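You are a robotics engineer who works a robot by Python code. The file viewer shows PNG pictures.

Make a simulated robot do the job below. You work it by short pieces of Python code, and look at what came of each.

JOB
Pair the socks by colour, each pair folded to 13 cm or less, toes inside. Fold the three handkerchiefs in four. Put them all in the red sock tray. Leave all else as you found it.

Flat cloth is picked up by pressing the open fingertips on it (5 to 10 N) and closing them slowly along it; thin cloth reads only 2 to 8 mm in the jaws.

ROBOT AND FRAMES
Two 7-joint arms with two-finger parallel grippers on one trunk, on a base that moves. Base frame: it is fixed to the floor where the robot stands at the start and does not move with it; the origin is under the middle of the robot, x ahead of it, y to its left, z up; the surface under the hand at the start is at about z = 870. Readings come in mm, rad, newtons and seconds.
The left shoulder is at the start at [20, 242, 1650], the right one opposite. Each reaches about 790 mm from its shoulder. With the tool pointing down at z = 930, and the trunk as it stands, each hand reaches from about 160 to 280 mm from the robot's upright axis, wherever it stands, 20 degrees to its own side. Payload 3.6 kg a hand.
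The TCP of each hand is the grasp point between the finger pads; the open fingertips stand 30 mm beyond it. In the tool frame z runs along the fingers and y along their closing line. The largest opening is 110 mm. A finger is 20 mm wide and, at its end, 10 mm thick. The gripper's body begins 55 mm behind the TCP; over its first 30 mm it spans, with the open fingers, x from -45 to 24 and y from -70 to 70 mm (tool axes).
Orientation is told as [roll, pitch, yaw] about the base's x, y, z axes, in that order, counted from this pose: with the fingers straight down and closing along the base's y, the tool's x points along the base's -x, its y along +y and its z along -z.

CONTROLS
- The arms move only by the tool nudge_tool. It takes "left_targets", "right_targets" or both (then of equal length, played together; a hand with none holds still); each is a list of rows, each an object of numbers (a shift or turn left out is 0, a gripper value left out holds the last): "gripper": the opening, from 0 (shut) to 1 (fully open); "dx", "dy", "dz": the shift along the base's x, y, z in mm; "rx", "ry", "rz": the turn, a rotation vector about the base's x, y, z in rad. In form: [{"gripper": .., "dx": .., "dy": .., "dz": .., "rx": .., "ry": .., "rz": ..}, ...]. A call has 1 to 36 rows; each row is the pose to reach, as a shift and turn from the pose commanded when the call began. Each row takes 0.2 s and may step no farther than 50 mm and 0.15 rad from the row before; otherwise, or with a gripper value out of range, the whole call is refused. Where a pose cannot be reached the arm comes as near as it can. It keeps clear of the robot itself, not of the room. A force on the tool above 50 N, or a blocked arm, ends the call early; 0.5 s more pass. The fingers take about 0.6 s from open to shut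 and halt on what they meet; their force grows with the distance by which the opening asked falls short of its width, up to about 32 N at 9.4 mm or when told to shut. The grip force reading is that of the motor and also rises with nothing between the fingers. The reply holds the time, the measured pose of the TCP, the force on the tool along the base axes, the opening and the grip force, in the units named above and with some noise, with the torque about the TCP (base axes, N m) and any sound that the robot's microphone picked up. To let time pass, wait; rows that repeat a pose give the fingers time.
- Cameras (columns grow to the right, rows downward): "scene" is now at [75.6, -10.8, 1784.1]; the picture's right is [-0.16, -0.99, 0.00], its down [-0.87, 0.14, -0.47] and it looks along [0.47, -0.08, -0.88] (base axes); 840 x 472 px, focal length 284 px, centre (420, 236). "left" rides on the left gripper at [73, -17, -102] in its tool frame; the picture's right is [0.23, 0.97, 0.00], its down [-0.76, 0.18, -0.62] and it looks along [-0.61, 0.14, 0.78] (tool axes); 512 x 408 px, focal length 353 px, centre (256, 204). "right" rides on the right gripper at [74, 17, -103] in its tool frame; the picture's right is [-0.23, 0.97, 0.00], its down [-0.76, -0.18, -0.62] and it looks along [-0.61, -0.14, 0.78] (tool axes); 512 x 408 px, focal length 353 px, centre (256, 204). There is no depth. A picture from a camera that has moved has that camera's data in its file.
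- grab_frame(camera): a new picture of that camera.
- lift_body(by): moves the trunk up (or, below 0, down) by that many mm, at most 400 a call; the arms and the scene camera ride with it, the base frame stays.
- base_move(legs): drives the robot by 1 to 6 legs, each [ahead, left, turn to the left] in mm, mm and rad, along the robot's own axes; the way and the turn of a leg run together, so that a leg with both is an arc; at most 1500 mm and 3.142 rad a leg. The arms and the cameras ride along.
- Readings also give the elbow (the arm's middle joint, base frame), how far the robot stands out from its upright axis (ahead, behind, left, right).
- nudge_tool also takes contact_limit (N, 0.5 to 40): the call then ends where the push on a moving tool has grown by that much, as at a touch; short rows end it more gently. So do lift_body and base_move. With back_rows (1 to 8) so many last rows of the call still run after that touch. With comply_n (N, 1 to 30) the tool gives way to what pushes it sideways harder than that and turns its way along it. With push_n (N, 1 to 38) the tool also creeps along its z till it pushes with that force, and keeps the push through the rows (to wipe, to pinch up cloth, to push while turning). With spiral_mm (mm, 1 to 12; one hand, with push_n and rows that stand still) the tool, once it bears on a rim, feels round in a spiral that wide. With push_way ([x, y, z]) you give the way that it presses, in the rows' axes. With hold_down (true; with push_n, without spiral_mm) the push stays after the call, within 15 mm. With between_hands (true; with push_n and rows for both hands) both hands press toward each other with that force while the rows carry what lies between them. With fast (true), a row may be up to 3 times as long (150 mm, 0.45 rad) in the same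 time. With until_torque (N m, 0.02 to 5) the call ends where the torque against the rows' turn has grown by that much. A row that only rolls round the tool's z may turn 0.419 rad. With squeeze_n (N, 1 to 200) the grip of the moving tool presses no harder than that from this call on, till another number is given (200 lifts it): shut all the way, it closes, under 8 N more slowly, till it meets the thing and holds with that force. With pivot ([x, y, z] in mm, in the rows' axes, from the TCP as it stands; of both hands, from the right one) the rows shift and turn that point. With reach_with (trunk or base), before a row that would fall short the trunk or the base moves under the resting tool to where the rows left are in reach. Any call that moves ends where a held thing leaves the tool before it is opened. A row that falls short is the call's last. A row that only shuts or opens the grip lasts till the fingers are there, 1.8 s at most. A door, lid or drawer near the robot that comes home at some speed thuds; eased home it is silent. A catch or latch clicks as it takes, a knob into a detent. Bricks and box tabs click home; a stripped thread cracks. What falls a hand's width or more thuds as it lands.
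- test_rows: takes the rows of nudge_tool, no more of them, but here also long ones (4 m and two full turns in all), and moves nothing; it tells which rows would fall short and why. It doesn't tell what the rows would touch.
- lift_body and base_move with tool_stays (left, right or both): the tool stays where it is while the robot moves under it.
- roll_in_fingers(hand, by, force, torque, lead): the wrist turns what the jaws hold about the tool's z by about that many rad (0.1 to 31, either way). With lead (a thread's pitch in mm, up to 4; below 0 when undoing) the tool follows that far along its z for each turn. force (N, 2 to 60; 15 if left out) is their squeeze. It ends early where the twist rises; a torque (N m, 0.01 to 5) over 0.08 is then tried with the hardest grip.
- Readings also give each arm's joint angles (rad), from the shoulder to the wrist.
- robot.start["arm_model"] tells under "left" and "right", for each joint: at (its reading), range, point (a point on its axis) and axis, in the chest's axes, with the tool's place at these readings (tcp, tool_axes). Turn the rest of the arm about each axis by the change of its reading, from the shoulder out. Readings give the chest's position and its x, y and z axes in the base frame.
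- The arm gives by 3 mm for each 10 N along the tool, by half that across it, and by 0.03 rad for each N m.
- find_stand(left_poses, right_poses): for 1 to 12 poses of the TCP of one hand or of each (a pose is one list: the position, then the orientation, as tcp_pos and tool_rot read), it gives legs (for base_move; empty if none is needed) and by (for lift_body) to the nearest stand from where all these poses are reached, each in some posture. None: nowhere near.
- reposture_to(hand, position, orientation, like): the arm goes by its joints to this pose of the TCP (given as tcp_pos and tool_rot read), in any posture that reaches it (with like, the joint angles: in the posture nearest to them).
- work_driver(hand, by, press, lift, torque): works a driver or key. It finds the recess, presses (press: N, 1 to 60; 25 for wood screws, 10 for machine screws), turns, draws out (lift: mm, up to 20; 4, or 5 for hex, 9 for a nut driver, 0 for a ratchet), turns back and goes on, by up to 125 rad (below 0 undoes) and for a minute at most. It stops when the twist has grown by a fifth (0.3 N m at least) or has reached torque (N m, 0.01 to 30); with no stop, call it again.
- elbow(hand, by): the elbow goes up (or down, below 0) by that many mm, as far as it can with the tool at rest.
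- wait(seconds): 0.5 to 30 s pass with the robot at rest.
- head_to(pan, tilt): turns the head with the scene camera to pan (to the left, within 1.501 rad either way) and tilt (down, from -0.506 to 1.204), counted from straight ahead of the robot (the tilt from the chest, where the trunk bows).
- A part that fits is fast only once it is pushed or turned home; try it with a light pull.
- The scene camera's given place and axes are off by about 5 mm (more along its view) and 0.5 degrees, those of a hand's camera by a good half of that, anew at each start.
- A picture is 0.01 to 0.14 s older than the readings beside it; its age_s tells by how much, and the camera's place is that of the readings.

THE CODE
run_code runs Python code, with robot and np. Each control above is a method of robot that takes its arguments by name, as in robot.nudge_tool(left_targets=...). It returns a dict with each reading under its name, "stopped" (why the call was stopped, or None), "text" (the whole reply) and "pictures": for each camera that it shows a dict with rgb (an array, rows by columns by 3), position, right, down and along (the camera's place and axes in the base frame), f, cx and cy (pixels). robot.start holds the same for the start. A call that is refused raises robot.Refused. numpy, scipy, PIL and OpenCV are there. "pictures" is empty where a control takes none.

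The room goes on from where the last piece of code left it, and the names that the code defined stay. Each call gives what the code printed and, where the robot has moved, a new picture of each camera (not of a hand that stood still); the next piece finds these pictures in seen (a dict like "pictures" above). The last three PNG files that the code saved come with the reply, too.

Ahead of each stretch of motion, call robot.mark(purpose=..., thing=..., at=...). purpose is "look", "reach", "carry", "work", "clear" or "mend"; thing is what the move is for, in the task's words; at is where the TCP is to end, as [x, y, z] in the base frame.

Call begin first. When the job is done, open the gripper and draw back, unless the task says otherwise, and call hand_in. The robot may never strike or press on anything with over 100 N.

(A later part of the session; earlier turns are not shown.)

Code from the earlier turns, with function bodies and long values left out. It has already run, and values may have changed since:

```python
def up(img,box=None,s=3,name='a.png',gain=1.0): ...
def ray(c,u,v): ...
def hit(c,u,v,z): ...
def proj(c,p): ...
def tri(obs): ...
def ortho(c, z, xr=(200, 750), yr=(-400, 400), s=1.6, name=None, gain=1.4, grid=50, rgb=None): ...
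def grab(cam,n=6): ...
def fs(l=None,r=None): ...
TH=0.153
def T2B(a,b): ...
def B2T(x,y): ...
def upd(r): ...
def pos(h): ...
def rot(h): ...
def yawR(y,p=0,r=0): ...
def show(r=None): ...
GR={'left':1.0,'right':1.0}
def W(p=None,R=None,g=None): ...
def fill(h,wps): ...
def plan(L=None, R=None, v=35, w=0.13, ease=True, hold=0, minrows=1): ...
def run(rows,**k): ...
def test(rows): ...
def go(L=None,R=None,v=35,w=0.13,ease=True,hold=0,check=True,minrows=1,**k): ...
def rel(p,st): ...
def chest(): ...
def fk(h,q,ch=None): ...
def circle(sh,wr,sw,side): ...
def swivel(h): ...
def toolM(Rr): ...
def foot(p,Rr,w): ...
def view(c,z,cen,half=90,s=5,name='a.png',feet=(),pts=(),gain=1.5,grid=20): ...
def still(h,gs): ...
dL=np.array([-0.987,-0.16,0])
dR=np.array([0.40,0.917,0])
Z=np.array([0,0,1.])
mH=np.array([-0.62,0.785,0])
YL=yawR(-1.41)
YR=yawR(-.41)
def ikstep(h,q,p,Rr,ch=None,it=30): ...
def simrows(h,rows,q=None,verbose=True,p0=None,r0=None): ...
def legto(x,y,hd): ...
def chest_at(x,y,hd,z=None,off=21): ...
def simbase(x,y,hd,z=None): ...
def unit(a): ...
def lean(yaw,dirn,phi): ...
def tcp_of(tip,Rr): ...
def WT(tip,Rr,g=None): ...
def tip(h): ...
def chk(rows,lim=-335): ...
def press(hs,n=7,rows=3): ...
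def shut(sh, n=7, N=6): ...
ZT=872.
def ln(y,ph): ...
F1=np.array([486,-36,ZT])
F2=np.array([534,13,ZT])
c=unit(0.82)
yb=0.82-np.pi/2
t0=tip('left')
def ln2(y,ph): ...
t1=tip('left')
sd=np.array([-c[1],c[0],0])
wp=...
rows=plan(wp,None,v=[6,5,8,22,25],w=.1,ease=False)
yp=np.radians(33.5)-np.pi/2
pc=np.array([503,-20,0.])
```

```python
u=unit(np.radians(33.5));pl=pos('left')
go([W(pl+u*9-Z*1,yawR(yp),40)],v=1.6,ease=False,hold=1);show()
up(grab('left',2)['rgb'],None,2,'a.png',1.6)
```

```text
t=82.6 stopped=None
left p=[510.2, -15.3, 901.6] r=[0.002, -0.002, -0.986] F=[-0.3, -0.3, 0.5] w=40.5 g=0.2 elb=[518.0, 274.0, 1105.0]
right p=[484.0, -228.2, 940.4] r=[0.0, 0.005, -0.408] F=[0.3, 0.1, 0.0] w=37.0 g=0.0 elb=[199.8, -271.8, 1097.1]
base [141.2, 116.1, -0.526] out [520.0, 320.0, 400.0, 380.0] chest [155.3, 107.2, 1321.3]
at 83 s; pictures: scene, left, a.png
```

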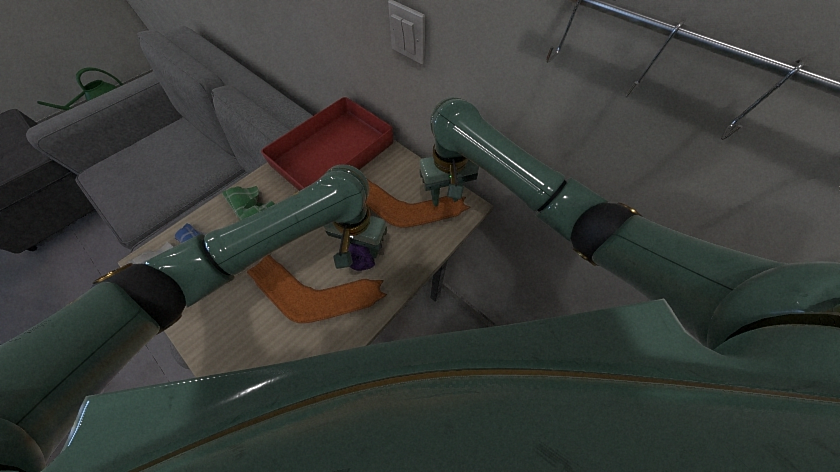

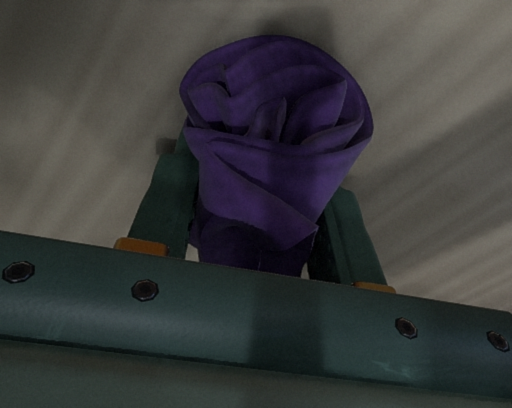

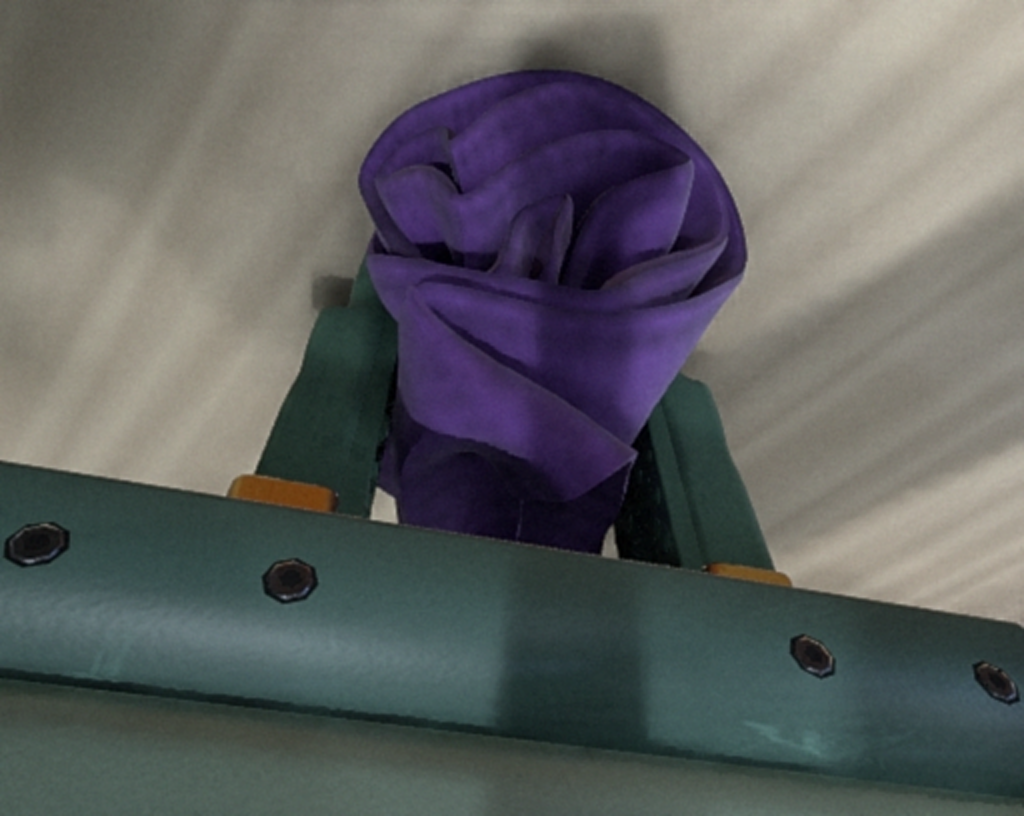

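```python
pl=pos('left')
robot.mark(purpose='carry',thing='purple pair',at=[767,-58,906])
go([W(pl+Z*0.5,yawR(yp),26),W(pl+Z*1,yawR(yp),26),W(pl+Z*45+[8,0,0],yawR(yp+.1),26)],v=[0.2,0.5,16],ease=False);show()
up(grab('left',2)['rgb'],None,2,'a.png',1.6)
tgt=np.r_[T2B(750,-175),ZT+6]
sh=np.array([294,307,0.]);dn=(sh-tgt)*[1,1,0];dn/=np.linalg.norm(dn)
for ph in (.1,.15,.2,.25,.3):
    Rr=lean(TH,dn,ph)
    rows=plan([WT([600,-25,965],lean(-.5,dn,ph*.3)),WT(tgt*[1,1,0]+dn*25+Z*965,lean(0.05,dn,ph*.9)),WT(tgt+Z*50,Rr),WT(tgt,Rr)],None,v=[32,32,22,16])
    print(ph,test(rows))
```

```text
t=85.0 stopped=None
left p=[518.8, -15.4, 946.9] r=[-0.001, 0.007, -0.885] F=[0.0, -0.1, -0.2] w=26.2 g=1.9 elb=[534.1, 272.9, 1123.1]
right p=[484.1, -228.2, 940.3] r=[0.0, 0.005, -0.408] F=[-0.1, 0.5, -0.1] w=37.0 g=0.0 elb=[199.8, -271.8, 1097.1]
base [141.2, 116.1, -0.526] out [530.0, 320.0, 400.0, 380.0] chest [155.3, 107.2, 1321.6]
0.1 left hand would fall short: row 11, 12, 13, 14 (row 11: the arm is stretched; short by 3.0 mm and 0.0 rad; the last pose is in reach with the trunk moved by -150.0 mm; with reach_with the robot looks for a place from which the rows are in reach)
0.15 left hand would fall short: row 13, 14 (row 13: the arm is stretched; short by 4.0 mm and 0.0 rad; the last pose is in reach with the trunk moved by -100.0 mm; with reach_with the robot looks for a place from which the rows are in reach)
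0.2 every row is in reach
0.25 every row is in reach
0.3 every row is in reach
at 86 s; pictures: scene, left, a.png
```

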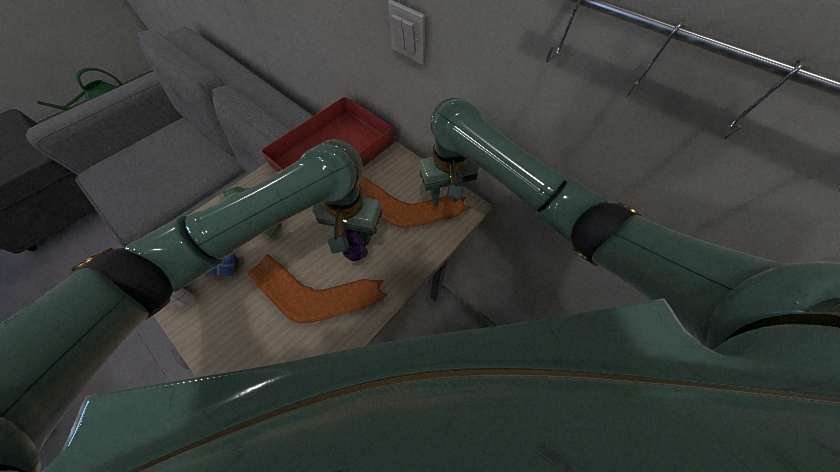

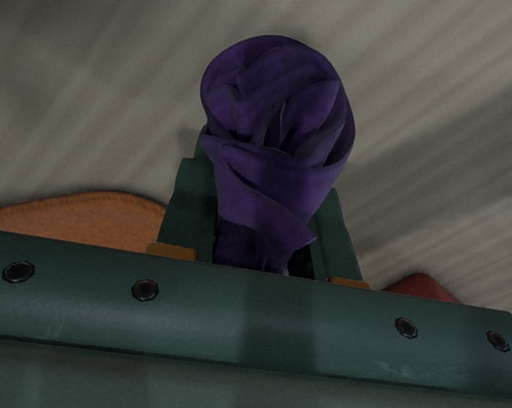

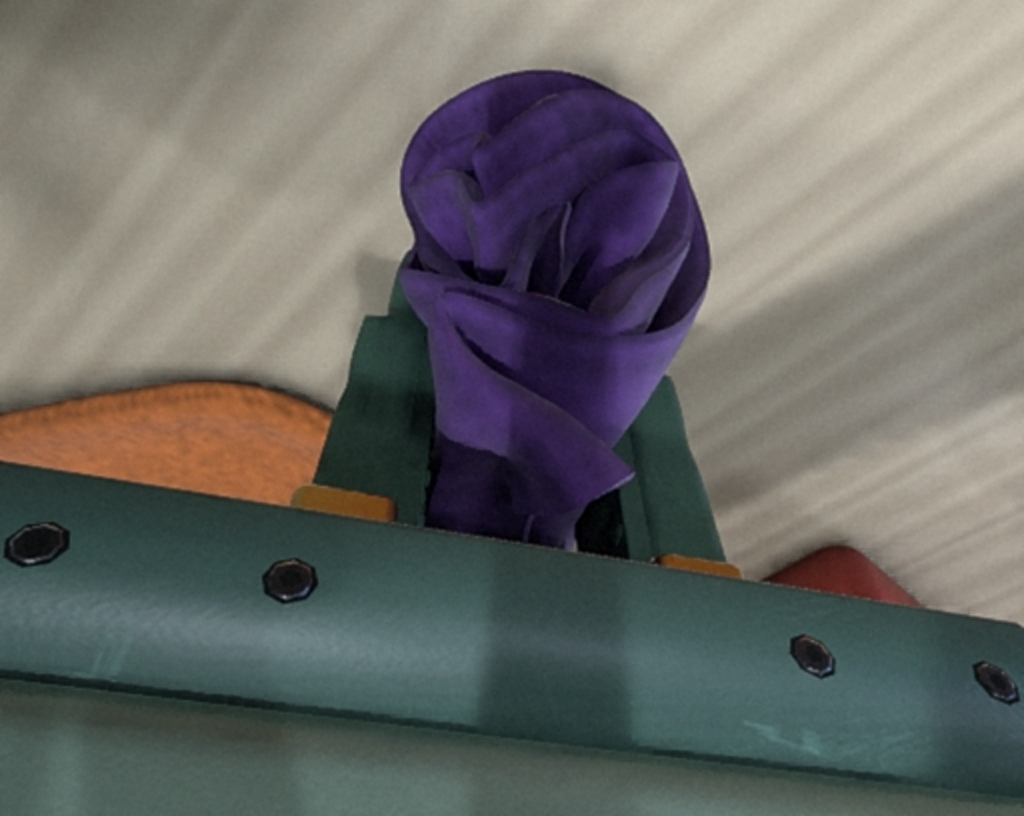

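```python
tgt=np.r_[T2B(758,-172),ZT+6]
dn=(sh-tgt)*[1,1,0];dn/=np.linalg.norm(dn);ph=.27;Rr=lean(TH,dn,ph)
print(test(plan([WT([610,-25,950],lean(-.5,dn,ph*.3)),WT(tgt*[1,1,0]+dn*15+Z*950,lean(0.08,dn,ph*.95)),WT(tgt+Z*45,Rr),WT(tgt,Rr)],None)))
rows=plan([WT([610,-25,950],lean(-.5,dn,ph*.3)),WT(tgt*[1,1,0]+dn*15+Z*950,lean(0.08,dn,ph*.95)),WT(tgt+Z*50,Rr)],None,v=[32,32,22])
if chk(rows):
    run(rows);show()
    La=grab('left',2);view(La,875,tgt,120,3.5,'a.png',pts=[tgt]);up(grab('scene',3)['rgb'],(220,60,460,260),4,'b.png',1.5)
```

```text
every row is in reach
STOPPED: stopped in row 5 (left hand): the held thing left the tool; the commanded pose is now the measured one
t=87.4 stopped=stopped in row 5 (left hand): the held thing left the tool; the commanded pose is now the measured one
left p=[631.2, -26.1, 980.3] r=[-0.03, -0.105, -0.405] F=[0.1, 0.1, 0.1] w=26.0 g=1.3 elb=[553.9, 270.0, 1152.0]
right p=[484.1, -228.2, 940.3] r=[0.0, 0.005, -0.408] F=[0.0, 0.1, 0.2] w=37.0 g=0.1 elb=[199.8, -271.8, 1097.1]
base [141.2, 116.1, -0.526] out [540.0, 320.0, 420.0, 380.0] chest [155.4, 107.2, 1321.6]
at 88 s; pictures: scene, left, a.png, b.png
```

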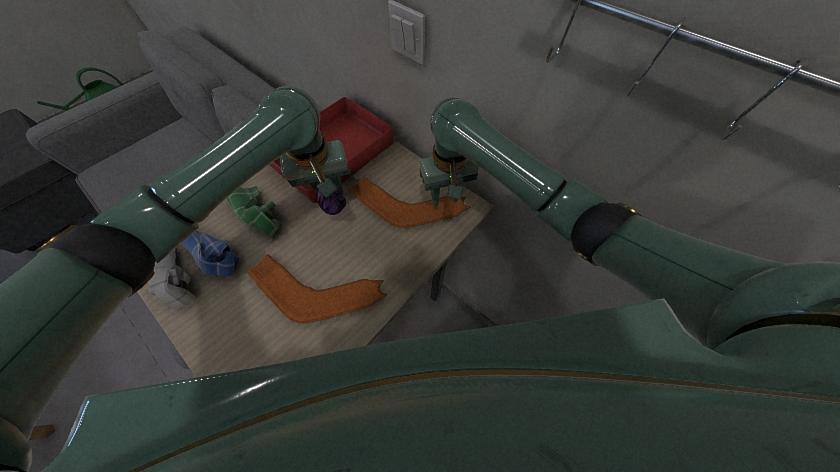

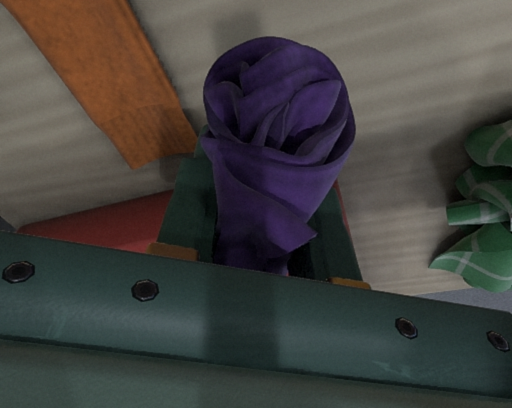

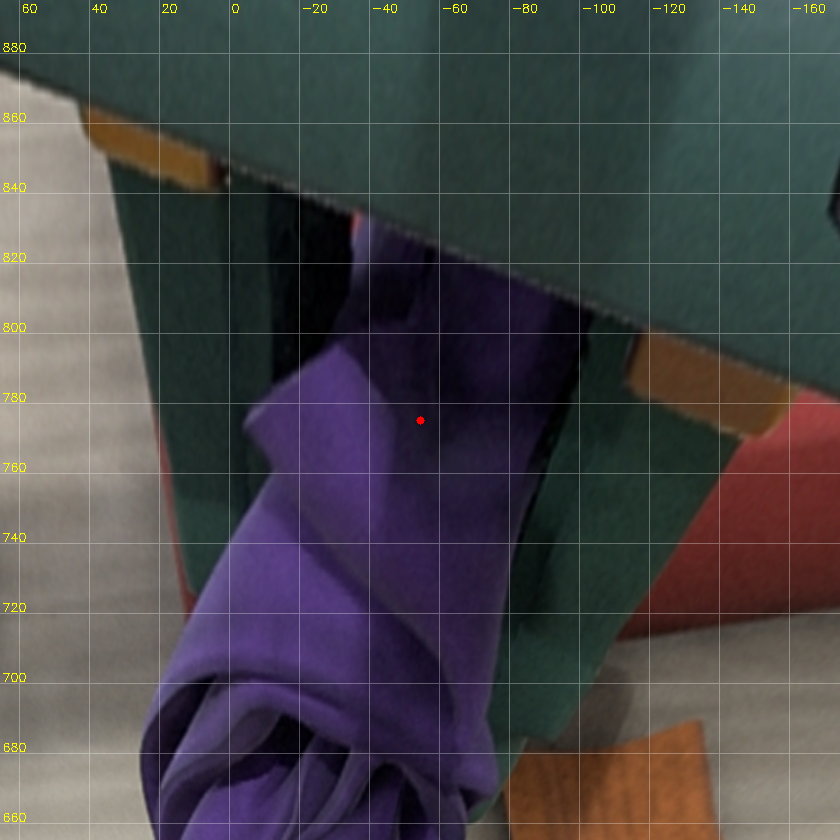

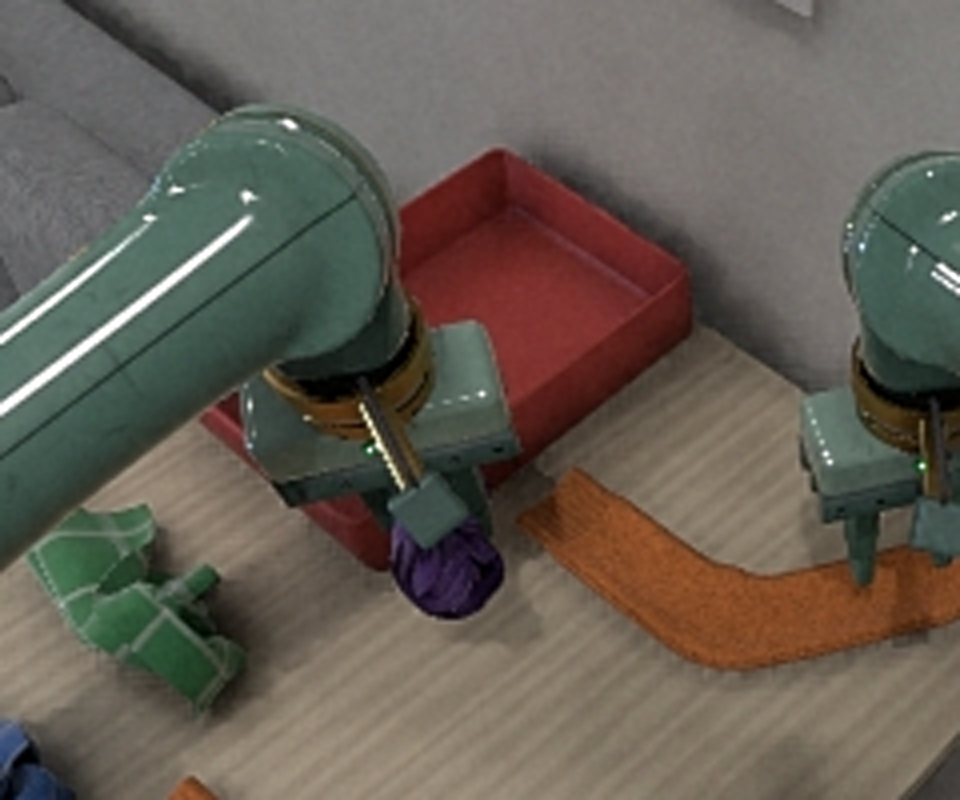

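```python
GR['left']=22/110
rows=plan([WT(tgt*[1,1,0]+dn*15+Z*950,lean(0.08,dn,ph*.95),22),WT(tgt+Z*45,Rr)],None,v=[32,22])
if chk(rows):
    run(rows);show()
    La=grab('left',2);up(La['rgb'],None,2,'a.png',1.6);up(grab('scene',3)['rgb'],(220,60,460,260),4,'b.png',1.5)
```

```text
t=91.6 stopped=None
left p=[769.0, -50.0, 951.9] r=[-0.196, -0.187, 0.173] F=[-0.1, -0.1, 0.3] w=23.0 g=2.7 elb=[551.1, 206.2, 1172.9]
right p=[484.2, -228.0, 940.4] r=[0.0, 0.005, -0.408] F=[0.0, 0.2, 0.5] w=37.0 g=0.2 elb=[199.8, -271.8, 1097.1]
base [141.2, 116.1, -0.526] out [670.0, 320.0, 360.0, 380.0] chest [155.5, 107.3, 1321.6]
at 93 s; pictures: scene, left, a.png, b.png
```

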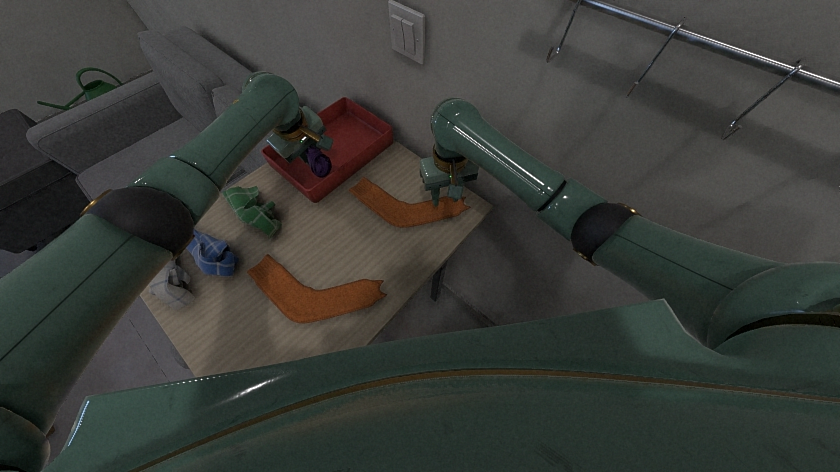

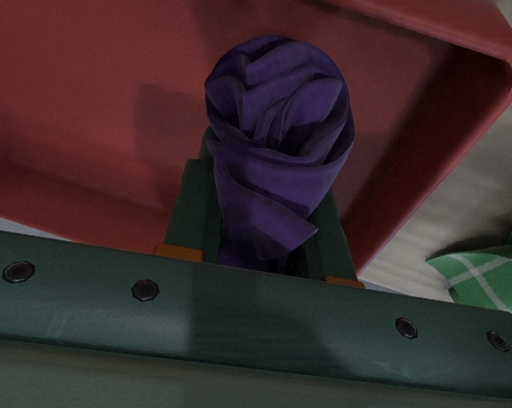

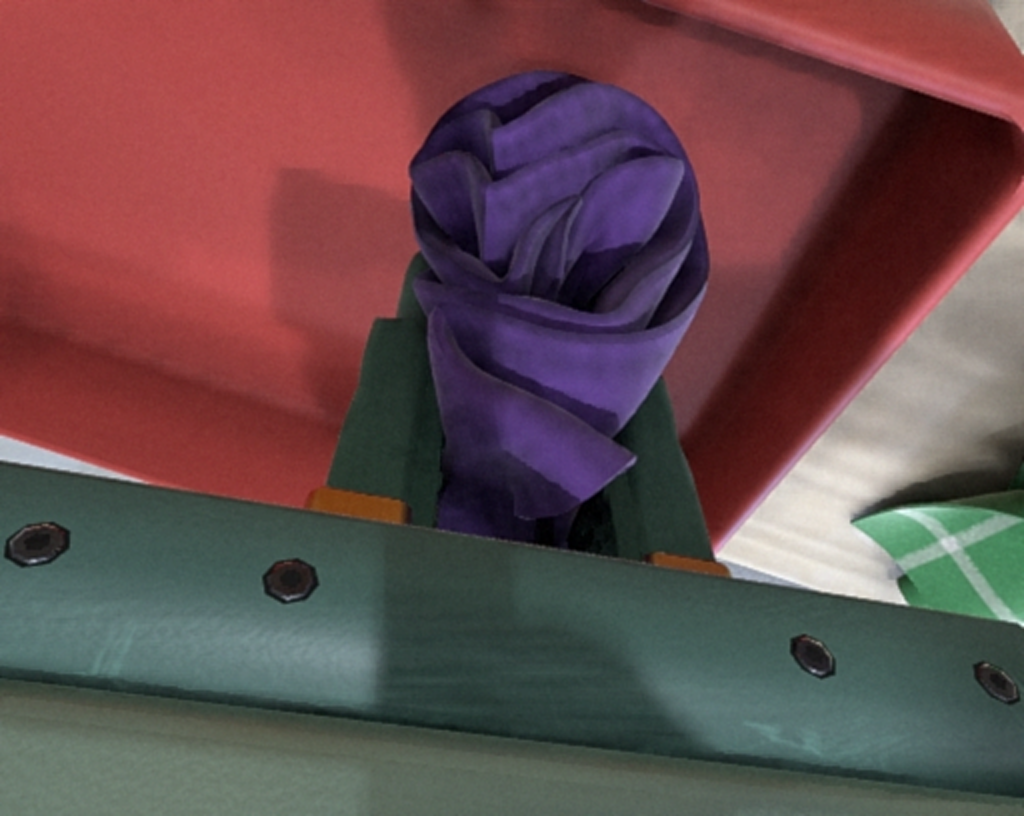

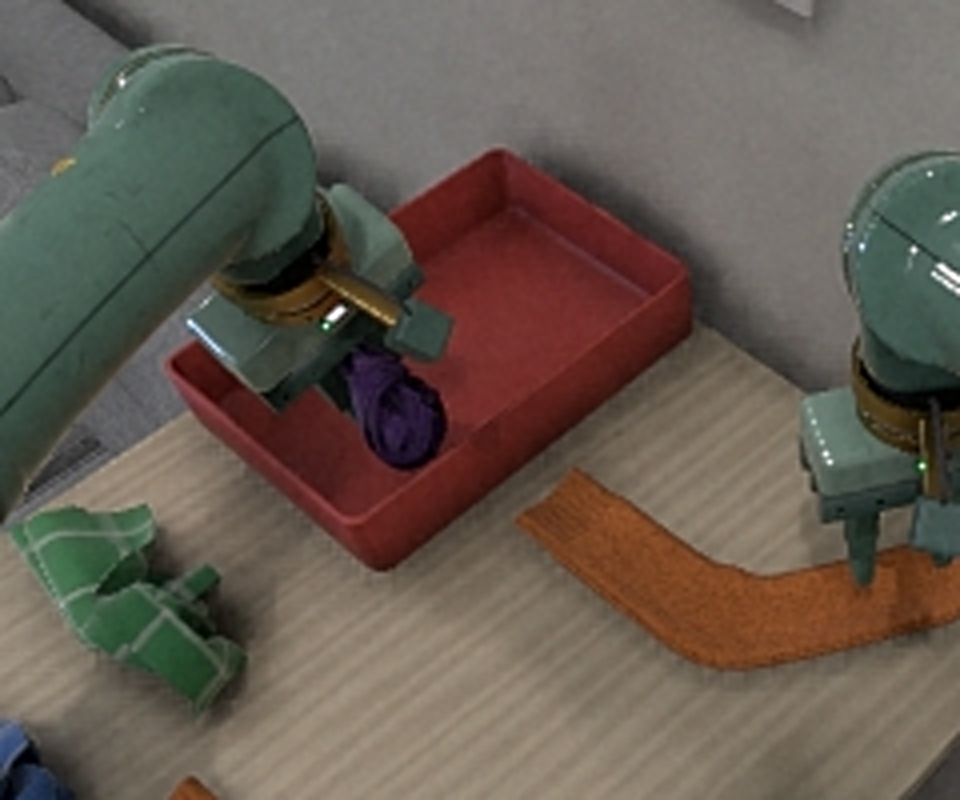

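```python
t2=np.r_[T2B(757,-165),883.]
rows=plan([WT(t2,Rr)],None,v=14,ease=False)
if chk(rows):
    run(rows,contact_limit=4);show()
    robot.mark(purpose='clear',thing='purple pair',at=list(t2+Z*100))
    t2=tip('left');ax=-toolM(Rr)[:,2]
    go([WT(t2+Z*3,Rr,52),WT(t2+ax*75,Rr,56)],v=[1.2,24],ease=False);show()
    La=grab('left',2);up(La['rgb'],None,2,'a.png',1.6);up(grab('scene',3)['rgb'],(220,60,460,260),4,'b.png',1.5)
```

```text
t=95.4 stopped=None
left p=[766.9, -43.0, 912.3] r=[-0.194, -0.189, 0.171] F=[0.3, 0.3, 1.2] w=23.0 g=2.9 elb=[542.0, 199.9, 1162.1]
right p=[484.0, -228.1, 940.4] r=[0.0, 0.005, -0.408] F=[0.2, 0.4, 0.1] w=37.0 g=0.1 elb=[199.8, -271.8, 1097.1]
base [141.2, 116.1, -0.526] out [660.0, 320.0, 350.0, 380.0] chest [155.3, 107.2, 1321.6]
t=97.2 stopped=None
left p=[751.1, -30.0, 984.2] r=[-0.194, -0.19, 0.171] F=[0.3, 0.4, 0.2] w=55.0 g=0.1 elb=[560.0, 247.7, 1167.0]
right p=[484.0, -228.1, 940.3] r=[0.0, 0.005, -0.408] F=[-0.1, 0.3, 0.2] w=37.0 g=0.0 elb=[200.0, -272.0, 1098.3]
base [141.2, 116.1, -0.526] out [640.0, 320.0, 400.0, 380.0] chest [155.2, 107.5, 1322.0]
at 97 s; pictures: scene, left, a.png, b.png
```

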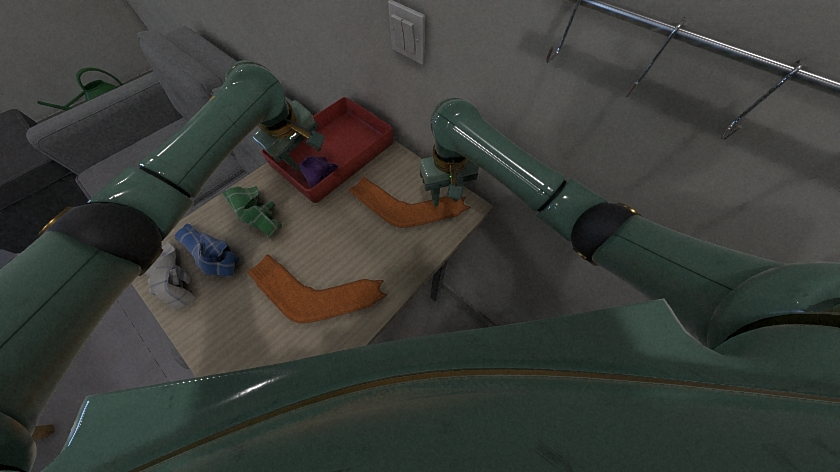

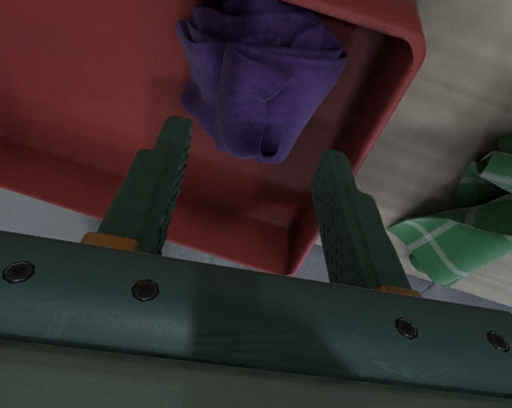

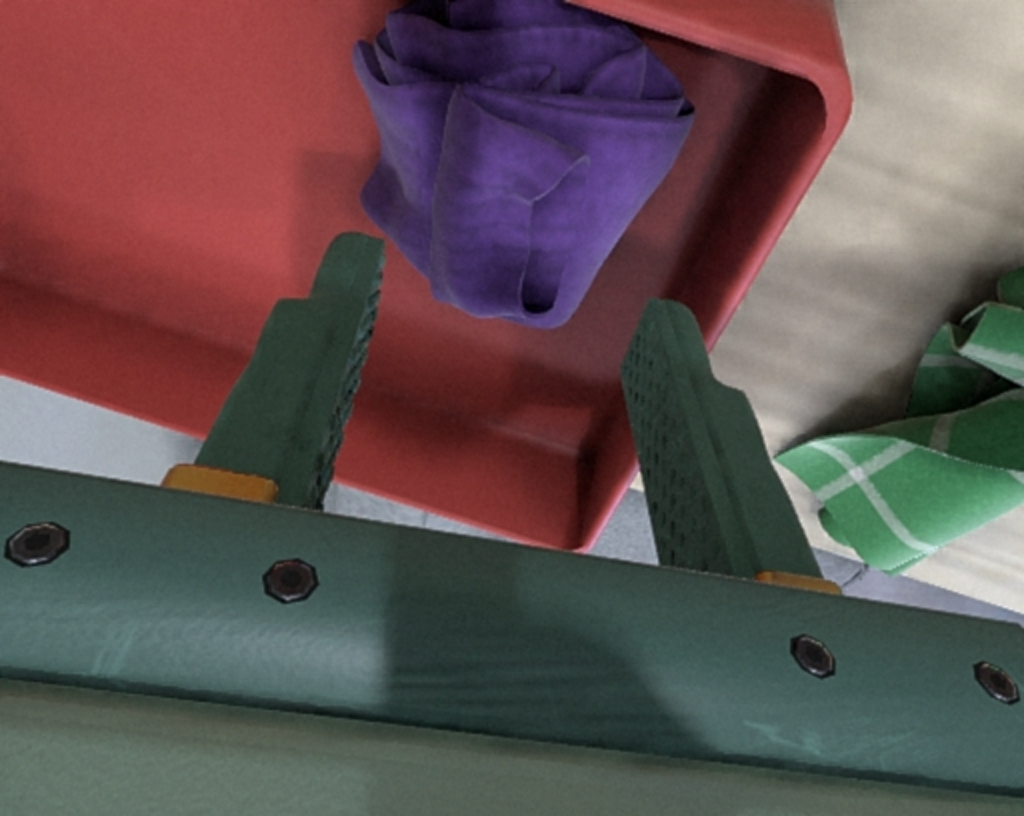

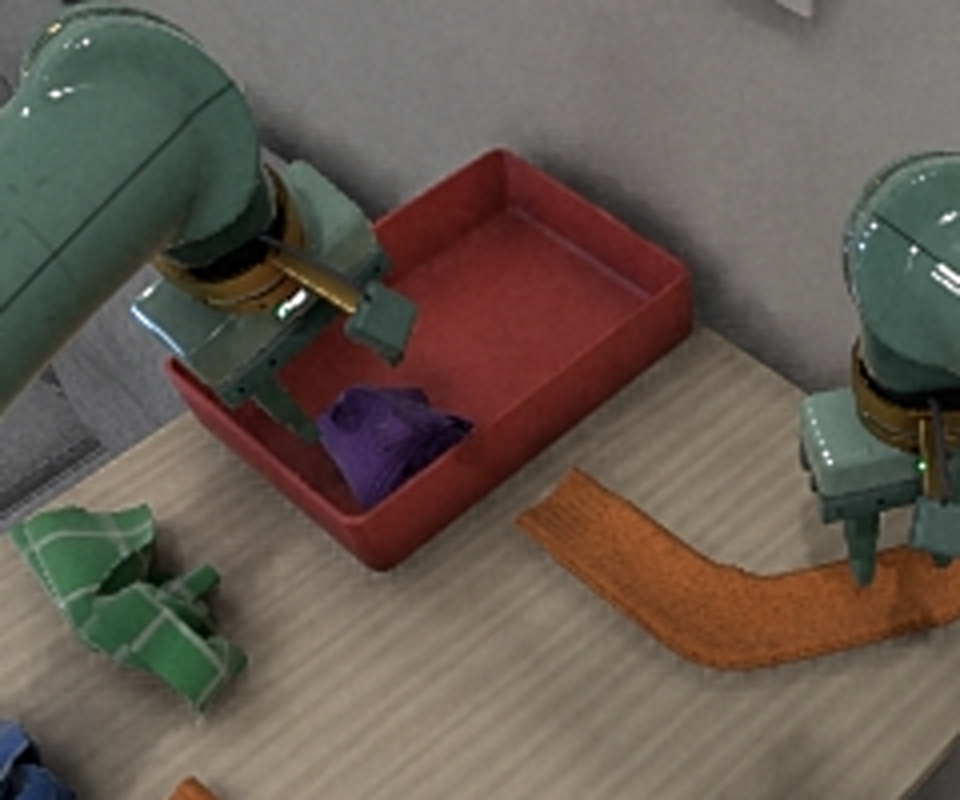

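```python
C2=np.array([684,-105,0.]);N2=np.array([465,-272,0.])
pl=C2+dL*30;pr=N2+dR*30
print(test(plan([W([700,-60,985],lean(-.5,dn,.12),48),W(pl+Z*950,YL,40),W(pl+Z*900,YL)],None)))
rows=plan([W([700,-60,985],lean(-.5,dn,.12),48),W(pl+Z*955,yawR(-1.3),40),W(pl+Z*928,YL)],[W(pr+dR*8+Z*938,YR,40),W(pr+Z*932,YR),W(pr+Z*926,YR)],v=30,w=.14)
if chk(rows):
    robot.mark(purpose='reach',thing='orange sock',at=list(pl+Z*901))
    run(rows);show()
    for h,n in (('left','a.png'),('right','b.png')):
        view(grab(h,2),872,pos(h),80,5,n,[foot(pos(h),rot(h),40)])
```

```text
every row is in reach
right pred elbow end [ 190. -277. 1094.] min b -304 max err 0.0 q [ 0.72  0.3  -0.8   1.43  1.4  -2.14  1.32]
t=100.4 stopped=None
left p=[654.2, -110.4, 928.4] r=[0.0, 0.007, -1.409] F=[0.4, 0.2, 0.3] w=38.9 g=0.0 elb=[513.1, 134.0, 1180.1]
right p=[477.2, -244.2, 925.8] r=[-0.003, -0.002, -0.409] F=[0.0, 0.2, 0.0] w=40.0 g=0.0 elb=[189.9, -277.0, 1094.1]
base [141.2, 116.1, -0.526] out [620.0, 320.0, 300.0, 390.0] chest [155.2, 107.4, 1322.0]
at 100 s; pictures: scene, right, left, a.png, b.png
```

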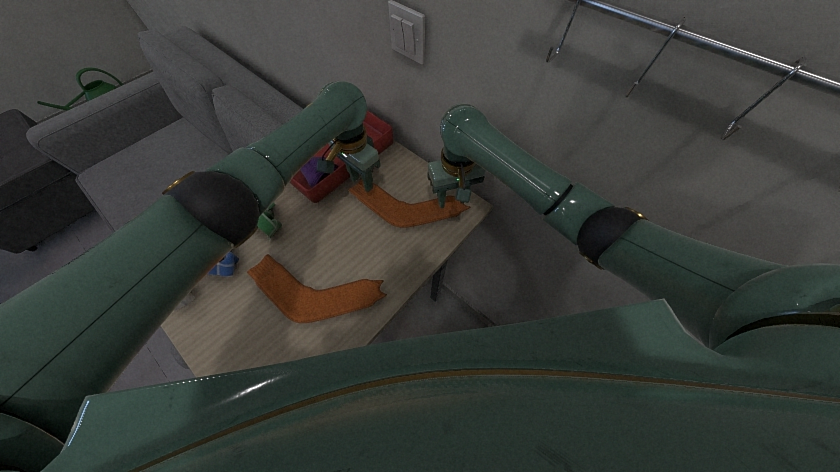

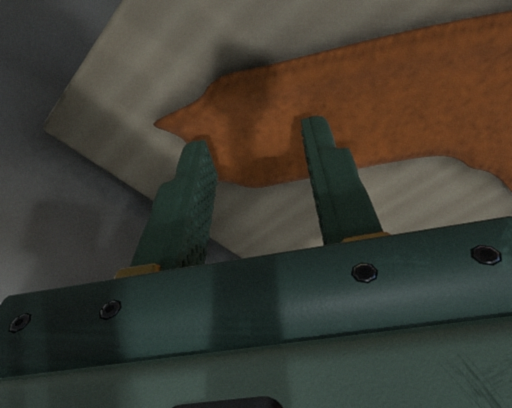

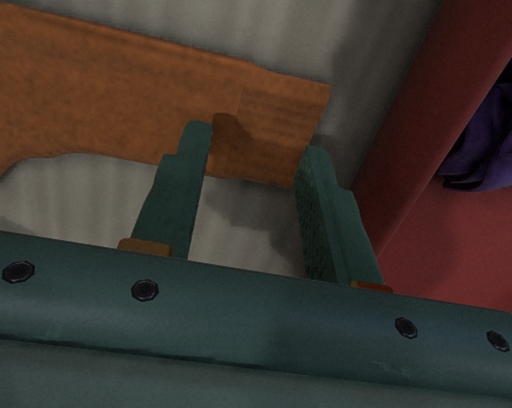

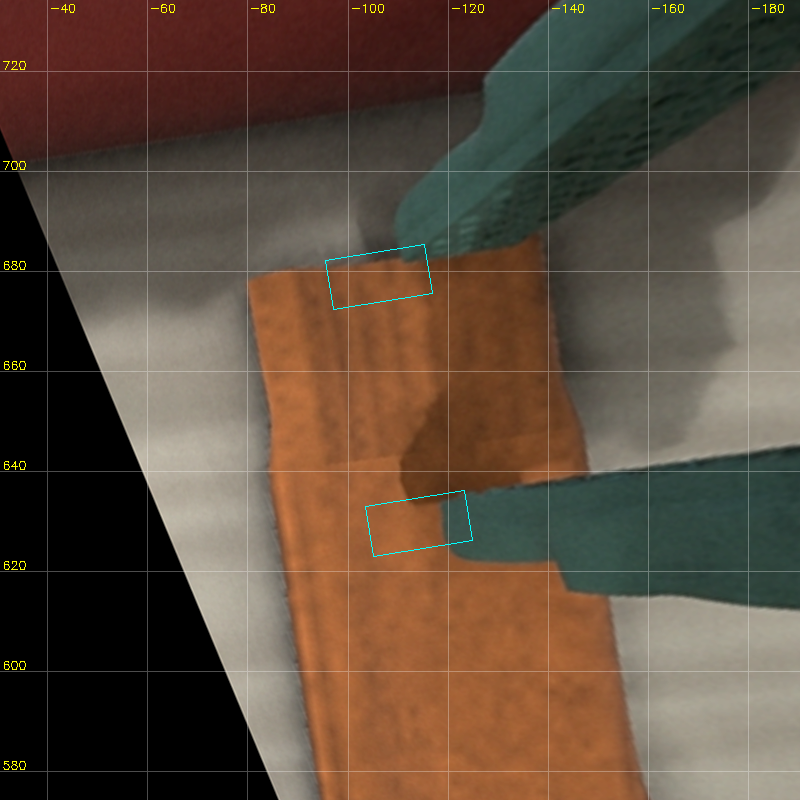

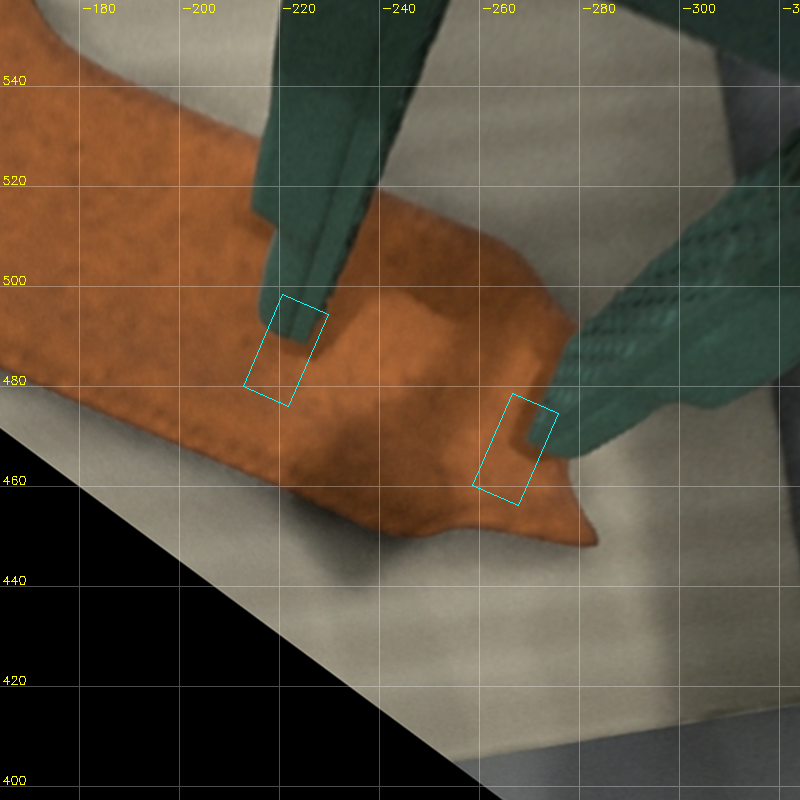

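```python
go([W([653.5,-112,905],YL,40)],[W([476.5,-248.5,907],YR,40)],v=14,ease=False);press(['left','right'],rows=4)
shut({'left':dL*16,'right':dR*16});show()
SH2=np.array([-47.5,291,0]);pl=pos('left');pr=pos('right')
fL=pl*[1,1,0]+SH2+Z*908;fR=pr*[1,1,0]+SH2+Z*910
def car(p,f,Y,d): return [W(p+Z*45+mH*15,Y),W(p+Z*80+SH2*0.3,Y),W(f+mH*25+Z*75-d*2,Y),W(f+mH*40+Z*50-d*2,Y),W(f+mH*18+Z*24,Y),W(f,Y)]
rows=plan(car(pl,fL,YL,dL),car(pr,fR,YR,dR),v=[26,32,32,18,14,12]);print(len(rows['left_targets']),chk(rows))
```

```text
press [([653.9, -112.3, 900.2], [0.0, 1.2, 7.8]), ([476.0, -249.1, 901.9], [-2.0, -0.5, 8.3])] 102.7
shut [([638.4, -115.4, 900.3], [1.8, 0.0, 7.5], 3.9, 31.6), ([482.3, -235.0, 902.3], [-0.1, -2.0, 7.2], 3.2, 24.9)] 104.5
t=104.5 stopped=None
left p=[638.4, -115.4, 900.3] r=[0.0, -0.003, -1.41] F=[1.8, 0.0, 7.5] w=3.9 g=31.6 elb=[500.0, 127.1, 1170.0]
right p=[482.3, -235.0, 902.3] r=[0.0, 0.002, -0.414] F=[-0.1, -2.0, 7.2] w=3.2 g=24.9 elb=[195.0, -265.0, 1088.8]
base [141.2, 116.1, -0.526] out [610.0, 320.0, 300.0, 380.0] chest [154.3, 108.0, 1321.9]
right pred elbow end [ 230. -146. 1067.] min b -298 max err 0.0 q [ 0.63 -0.1  -1.28  1.53  1.32 -2.21  2.03]
20 True
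at 104 s; pictures: scene, right, left
```

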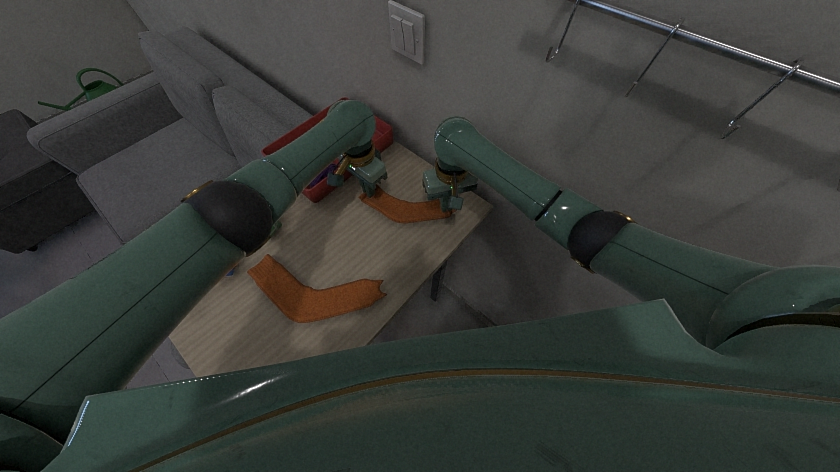

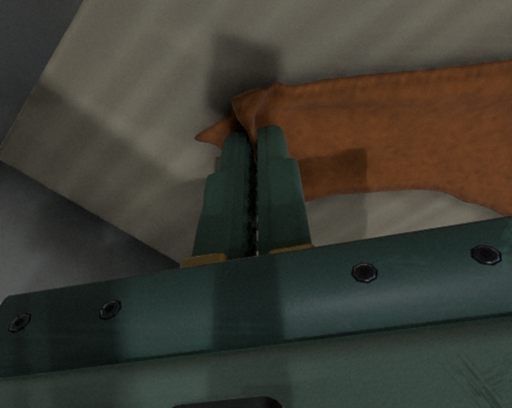

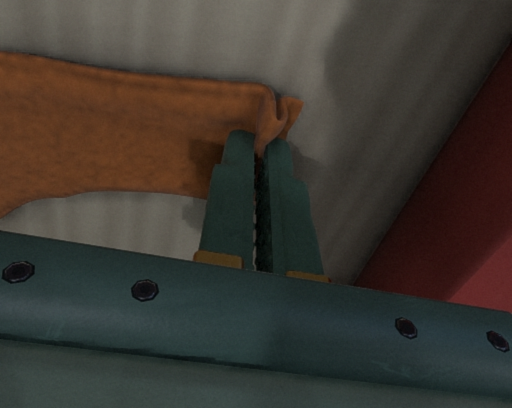

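```python
robot.mark(purpose='carry',thing='orange sock',at=list(fL))
run(rows);show()
view(grab('left',2),874,pos('left')+dL*30,110,4,'a.png');view(grab('right',2),874,pos('right')+dR*30,110,4,'b.png')
ortho(grab('scene',4),876,xr=(370,680),yr=(-60,300),s=3,name='c.png',grid=20);
```

```text
t=108.9 stopped=None
left p=[590.1, 176.7, 905.6] r=[-0.002, -0.004, -1.412] F=[0.0, 0.2, 0.7] w=3.9 g=32.1 elb=[508.0, 450.9, 1142.9]
right p=[434.4, 57.4, 906.9] r=[0.003, -0.002, -0.407] F=[0.0, 0.6, 0.5] w=3.2 g=25.2 elb=[239.0, -156.8, 1074.2]
base [141.2, 116.1, -0.526] out [420.0, 320.0, 550.0, 300.0] chest [155.0, 107.9, 1321.6]
at 109 s; pictures: scene, right, left, a.png, b.png, c.png
```

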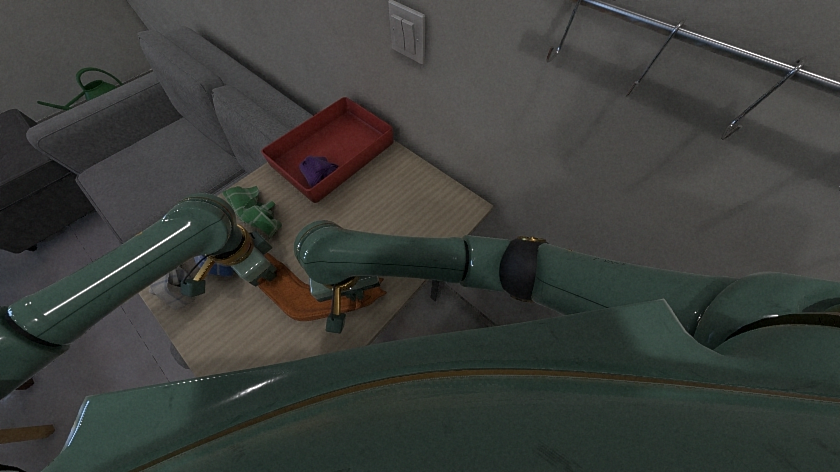

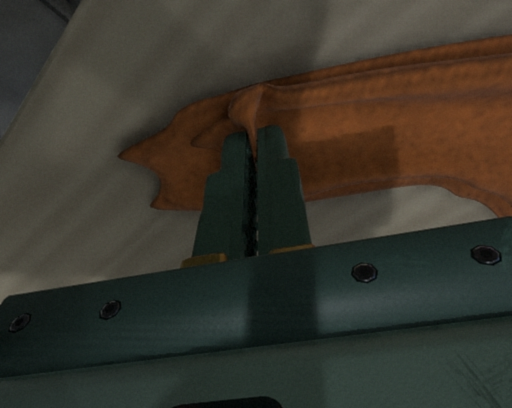

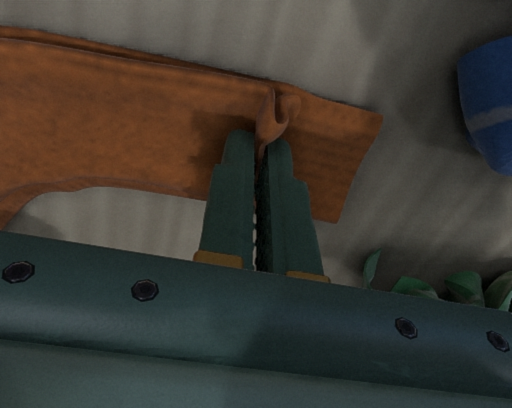

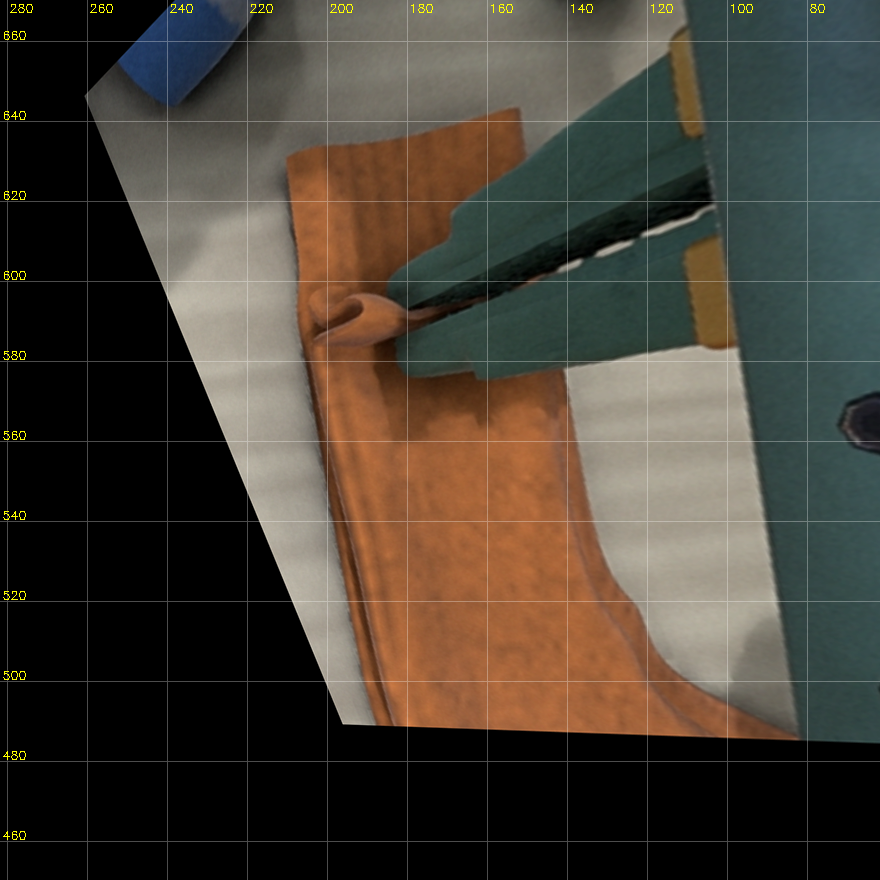

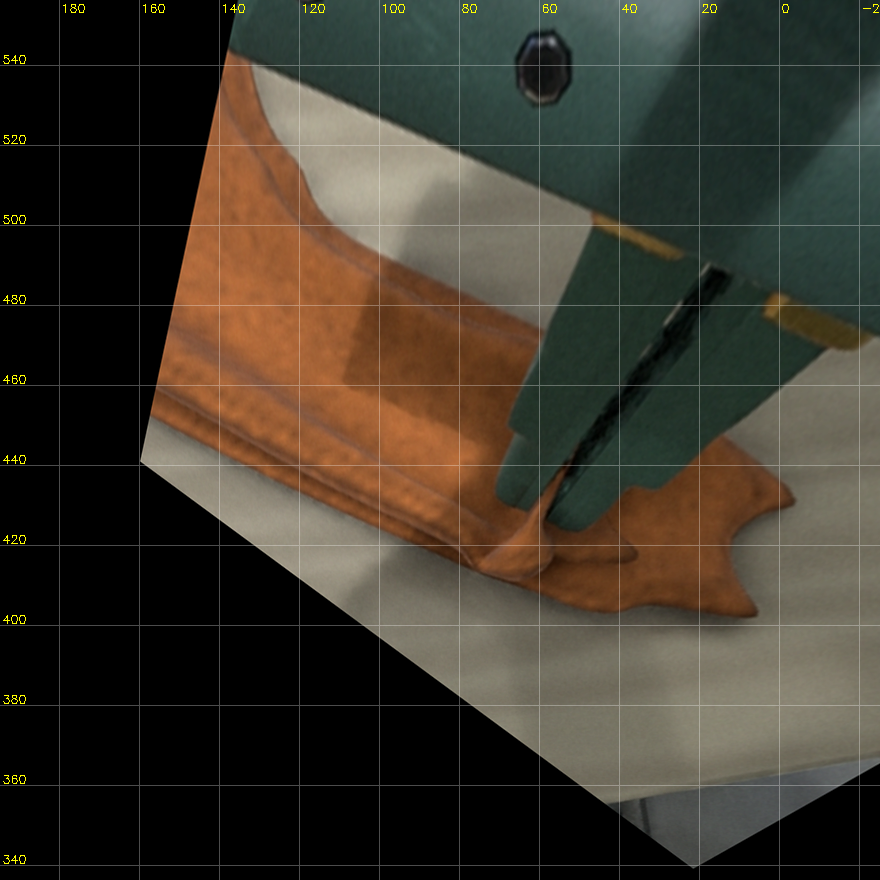

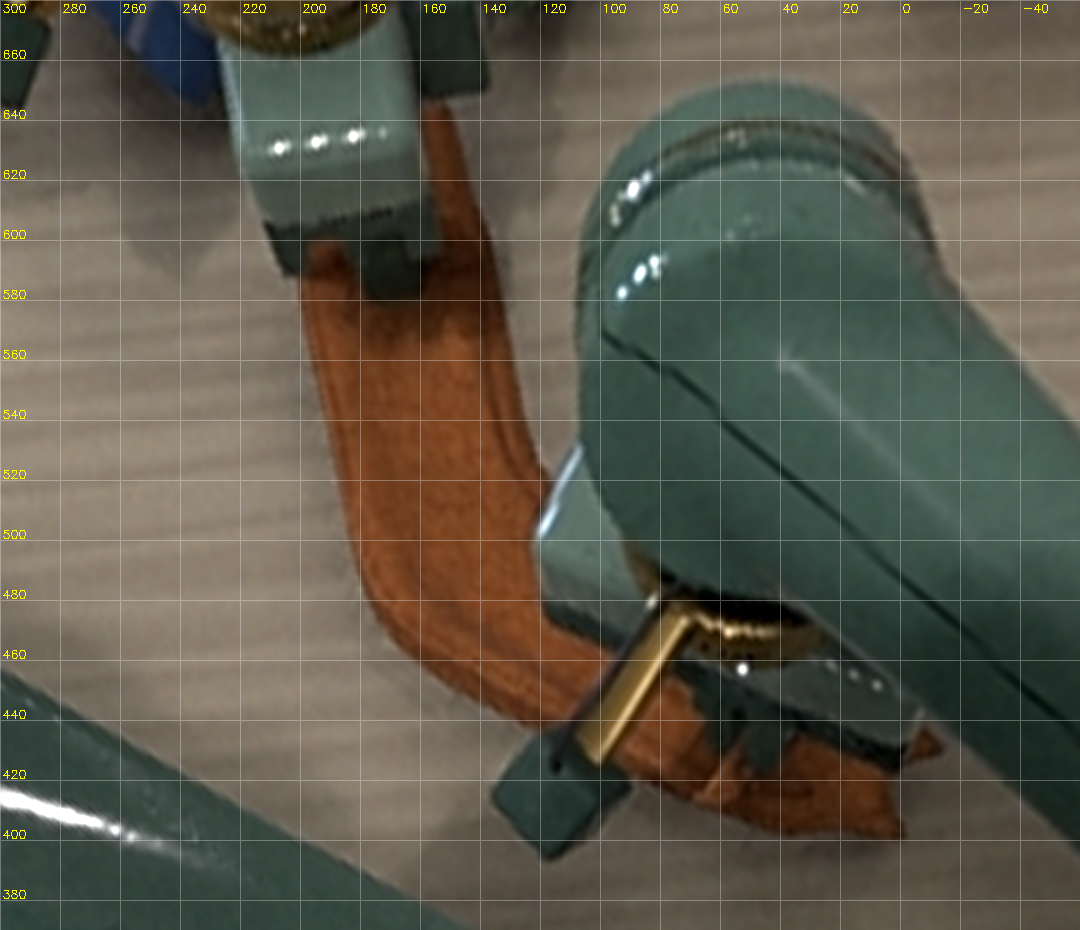

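```python
pl=pos('left');pr=pos('right')
robot.mark(purpose='clear',thing='orange sock',at=list(pl-dL*22+Z*50))
go([W(pl-dL*3-Z*1.5,YL,12),W(pl-dL*19-Z*2,YL,44),W(pl-dL*20+Z*55,YL,46)],[W(pr-dR*3-Z*1.5,YR,12),W(pr-dR*19-Z*2,YR,44),W(pr-dR*19+Z*22,YR,44)],v=[3,5,22],ease=False);show()
La=grab('left',2);view(La,874,(600,180),80,5,'a.png')
sx,sy=T2B(152,45)
res=simbase(sx,sy,TH)
leg=legto(sx,sy,TH);print(leg)
```

```text
t=110.8 stopped=None
left p=[610.3, 179.8, 960.4] r=[0.0, 0.002, -1.412] F=[0.1, 0.3, 0.0] w=44.4 g=0.0 elb=[524.8, 455.1, 1170.1]
right p=[427.6, 39.4, 929.1] r=[-0.002, 0.002, -0.414] F=[-0.1, 0.1, -0.2] w=43.7 g=0.1 elb=[238.9, -175.9, 1079.0]
base [141.2, 116.1, -0.526] out [440.0, 320.0, 560.0, 300.0] chest [155.2, 107.9, 1321.5]
left [ 396.  374. 1142.] 309 0.0 [ 0.95  0.16 -1.12  1.31  1.55 -2.05  0.09]
right [ 398. -245. 1076.] -303 0.0 [ 0.59  0.43 -1.25  2.08  1.5  -2.26  2.76]
[11.330605644916563, -48.137715657893374, 0.679]
at 111 s; pictures: scene, right, left, a.png
```

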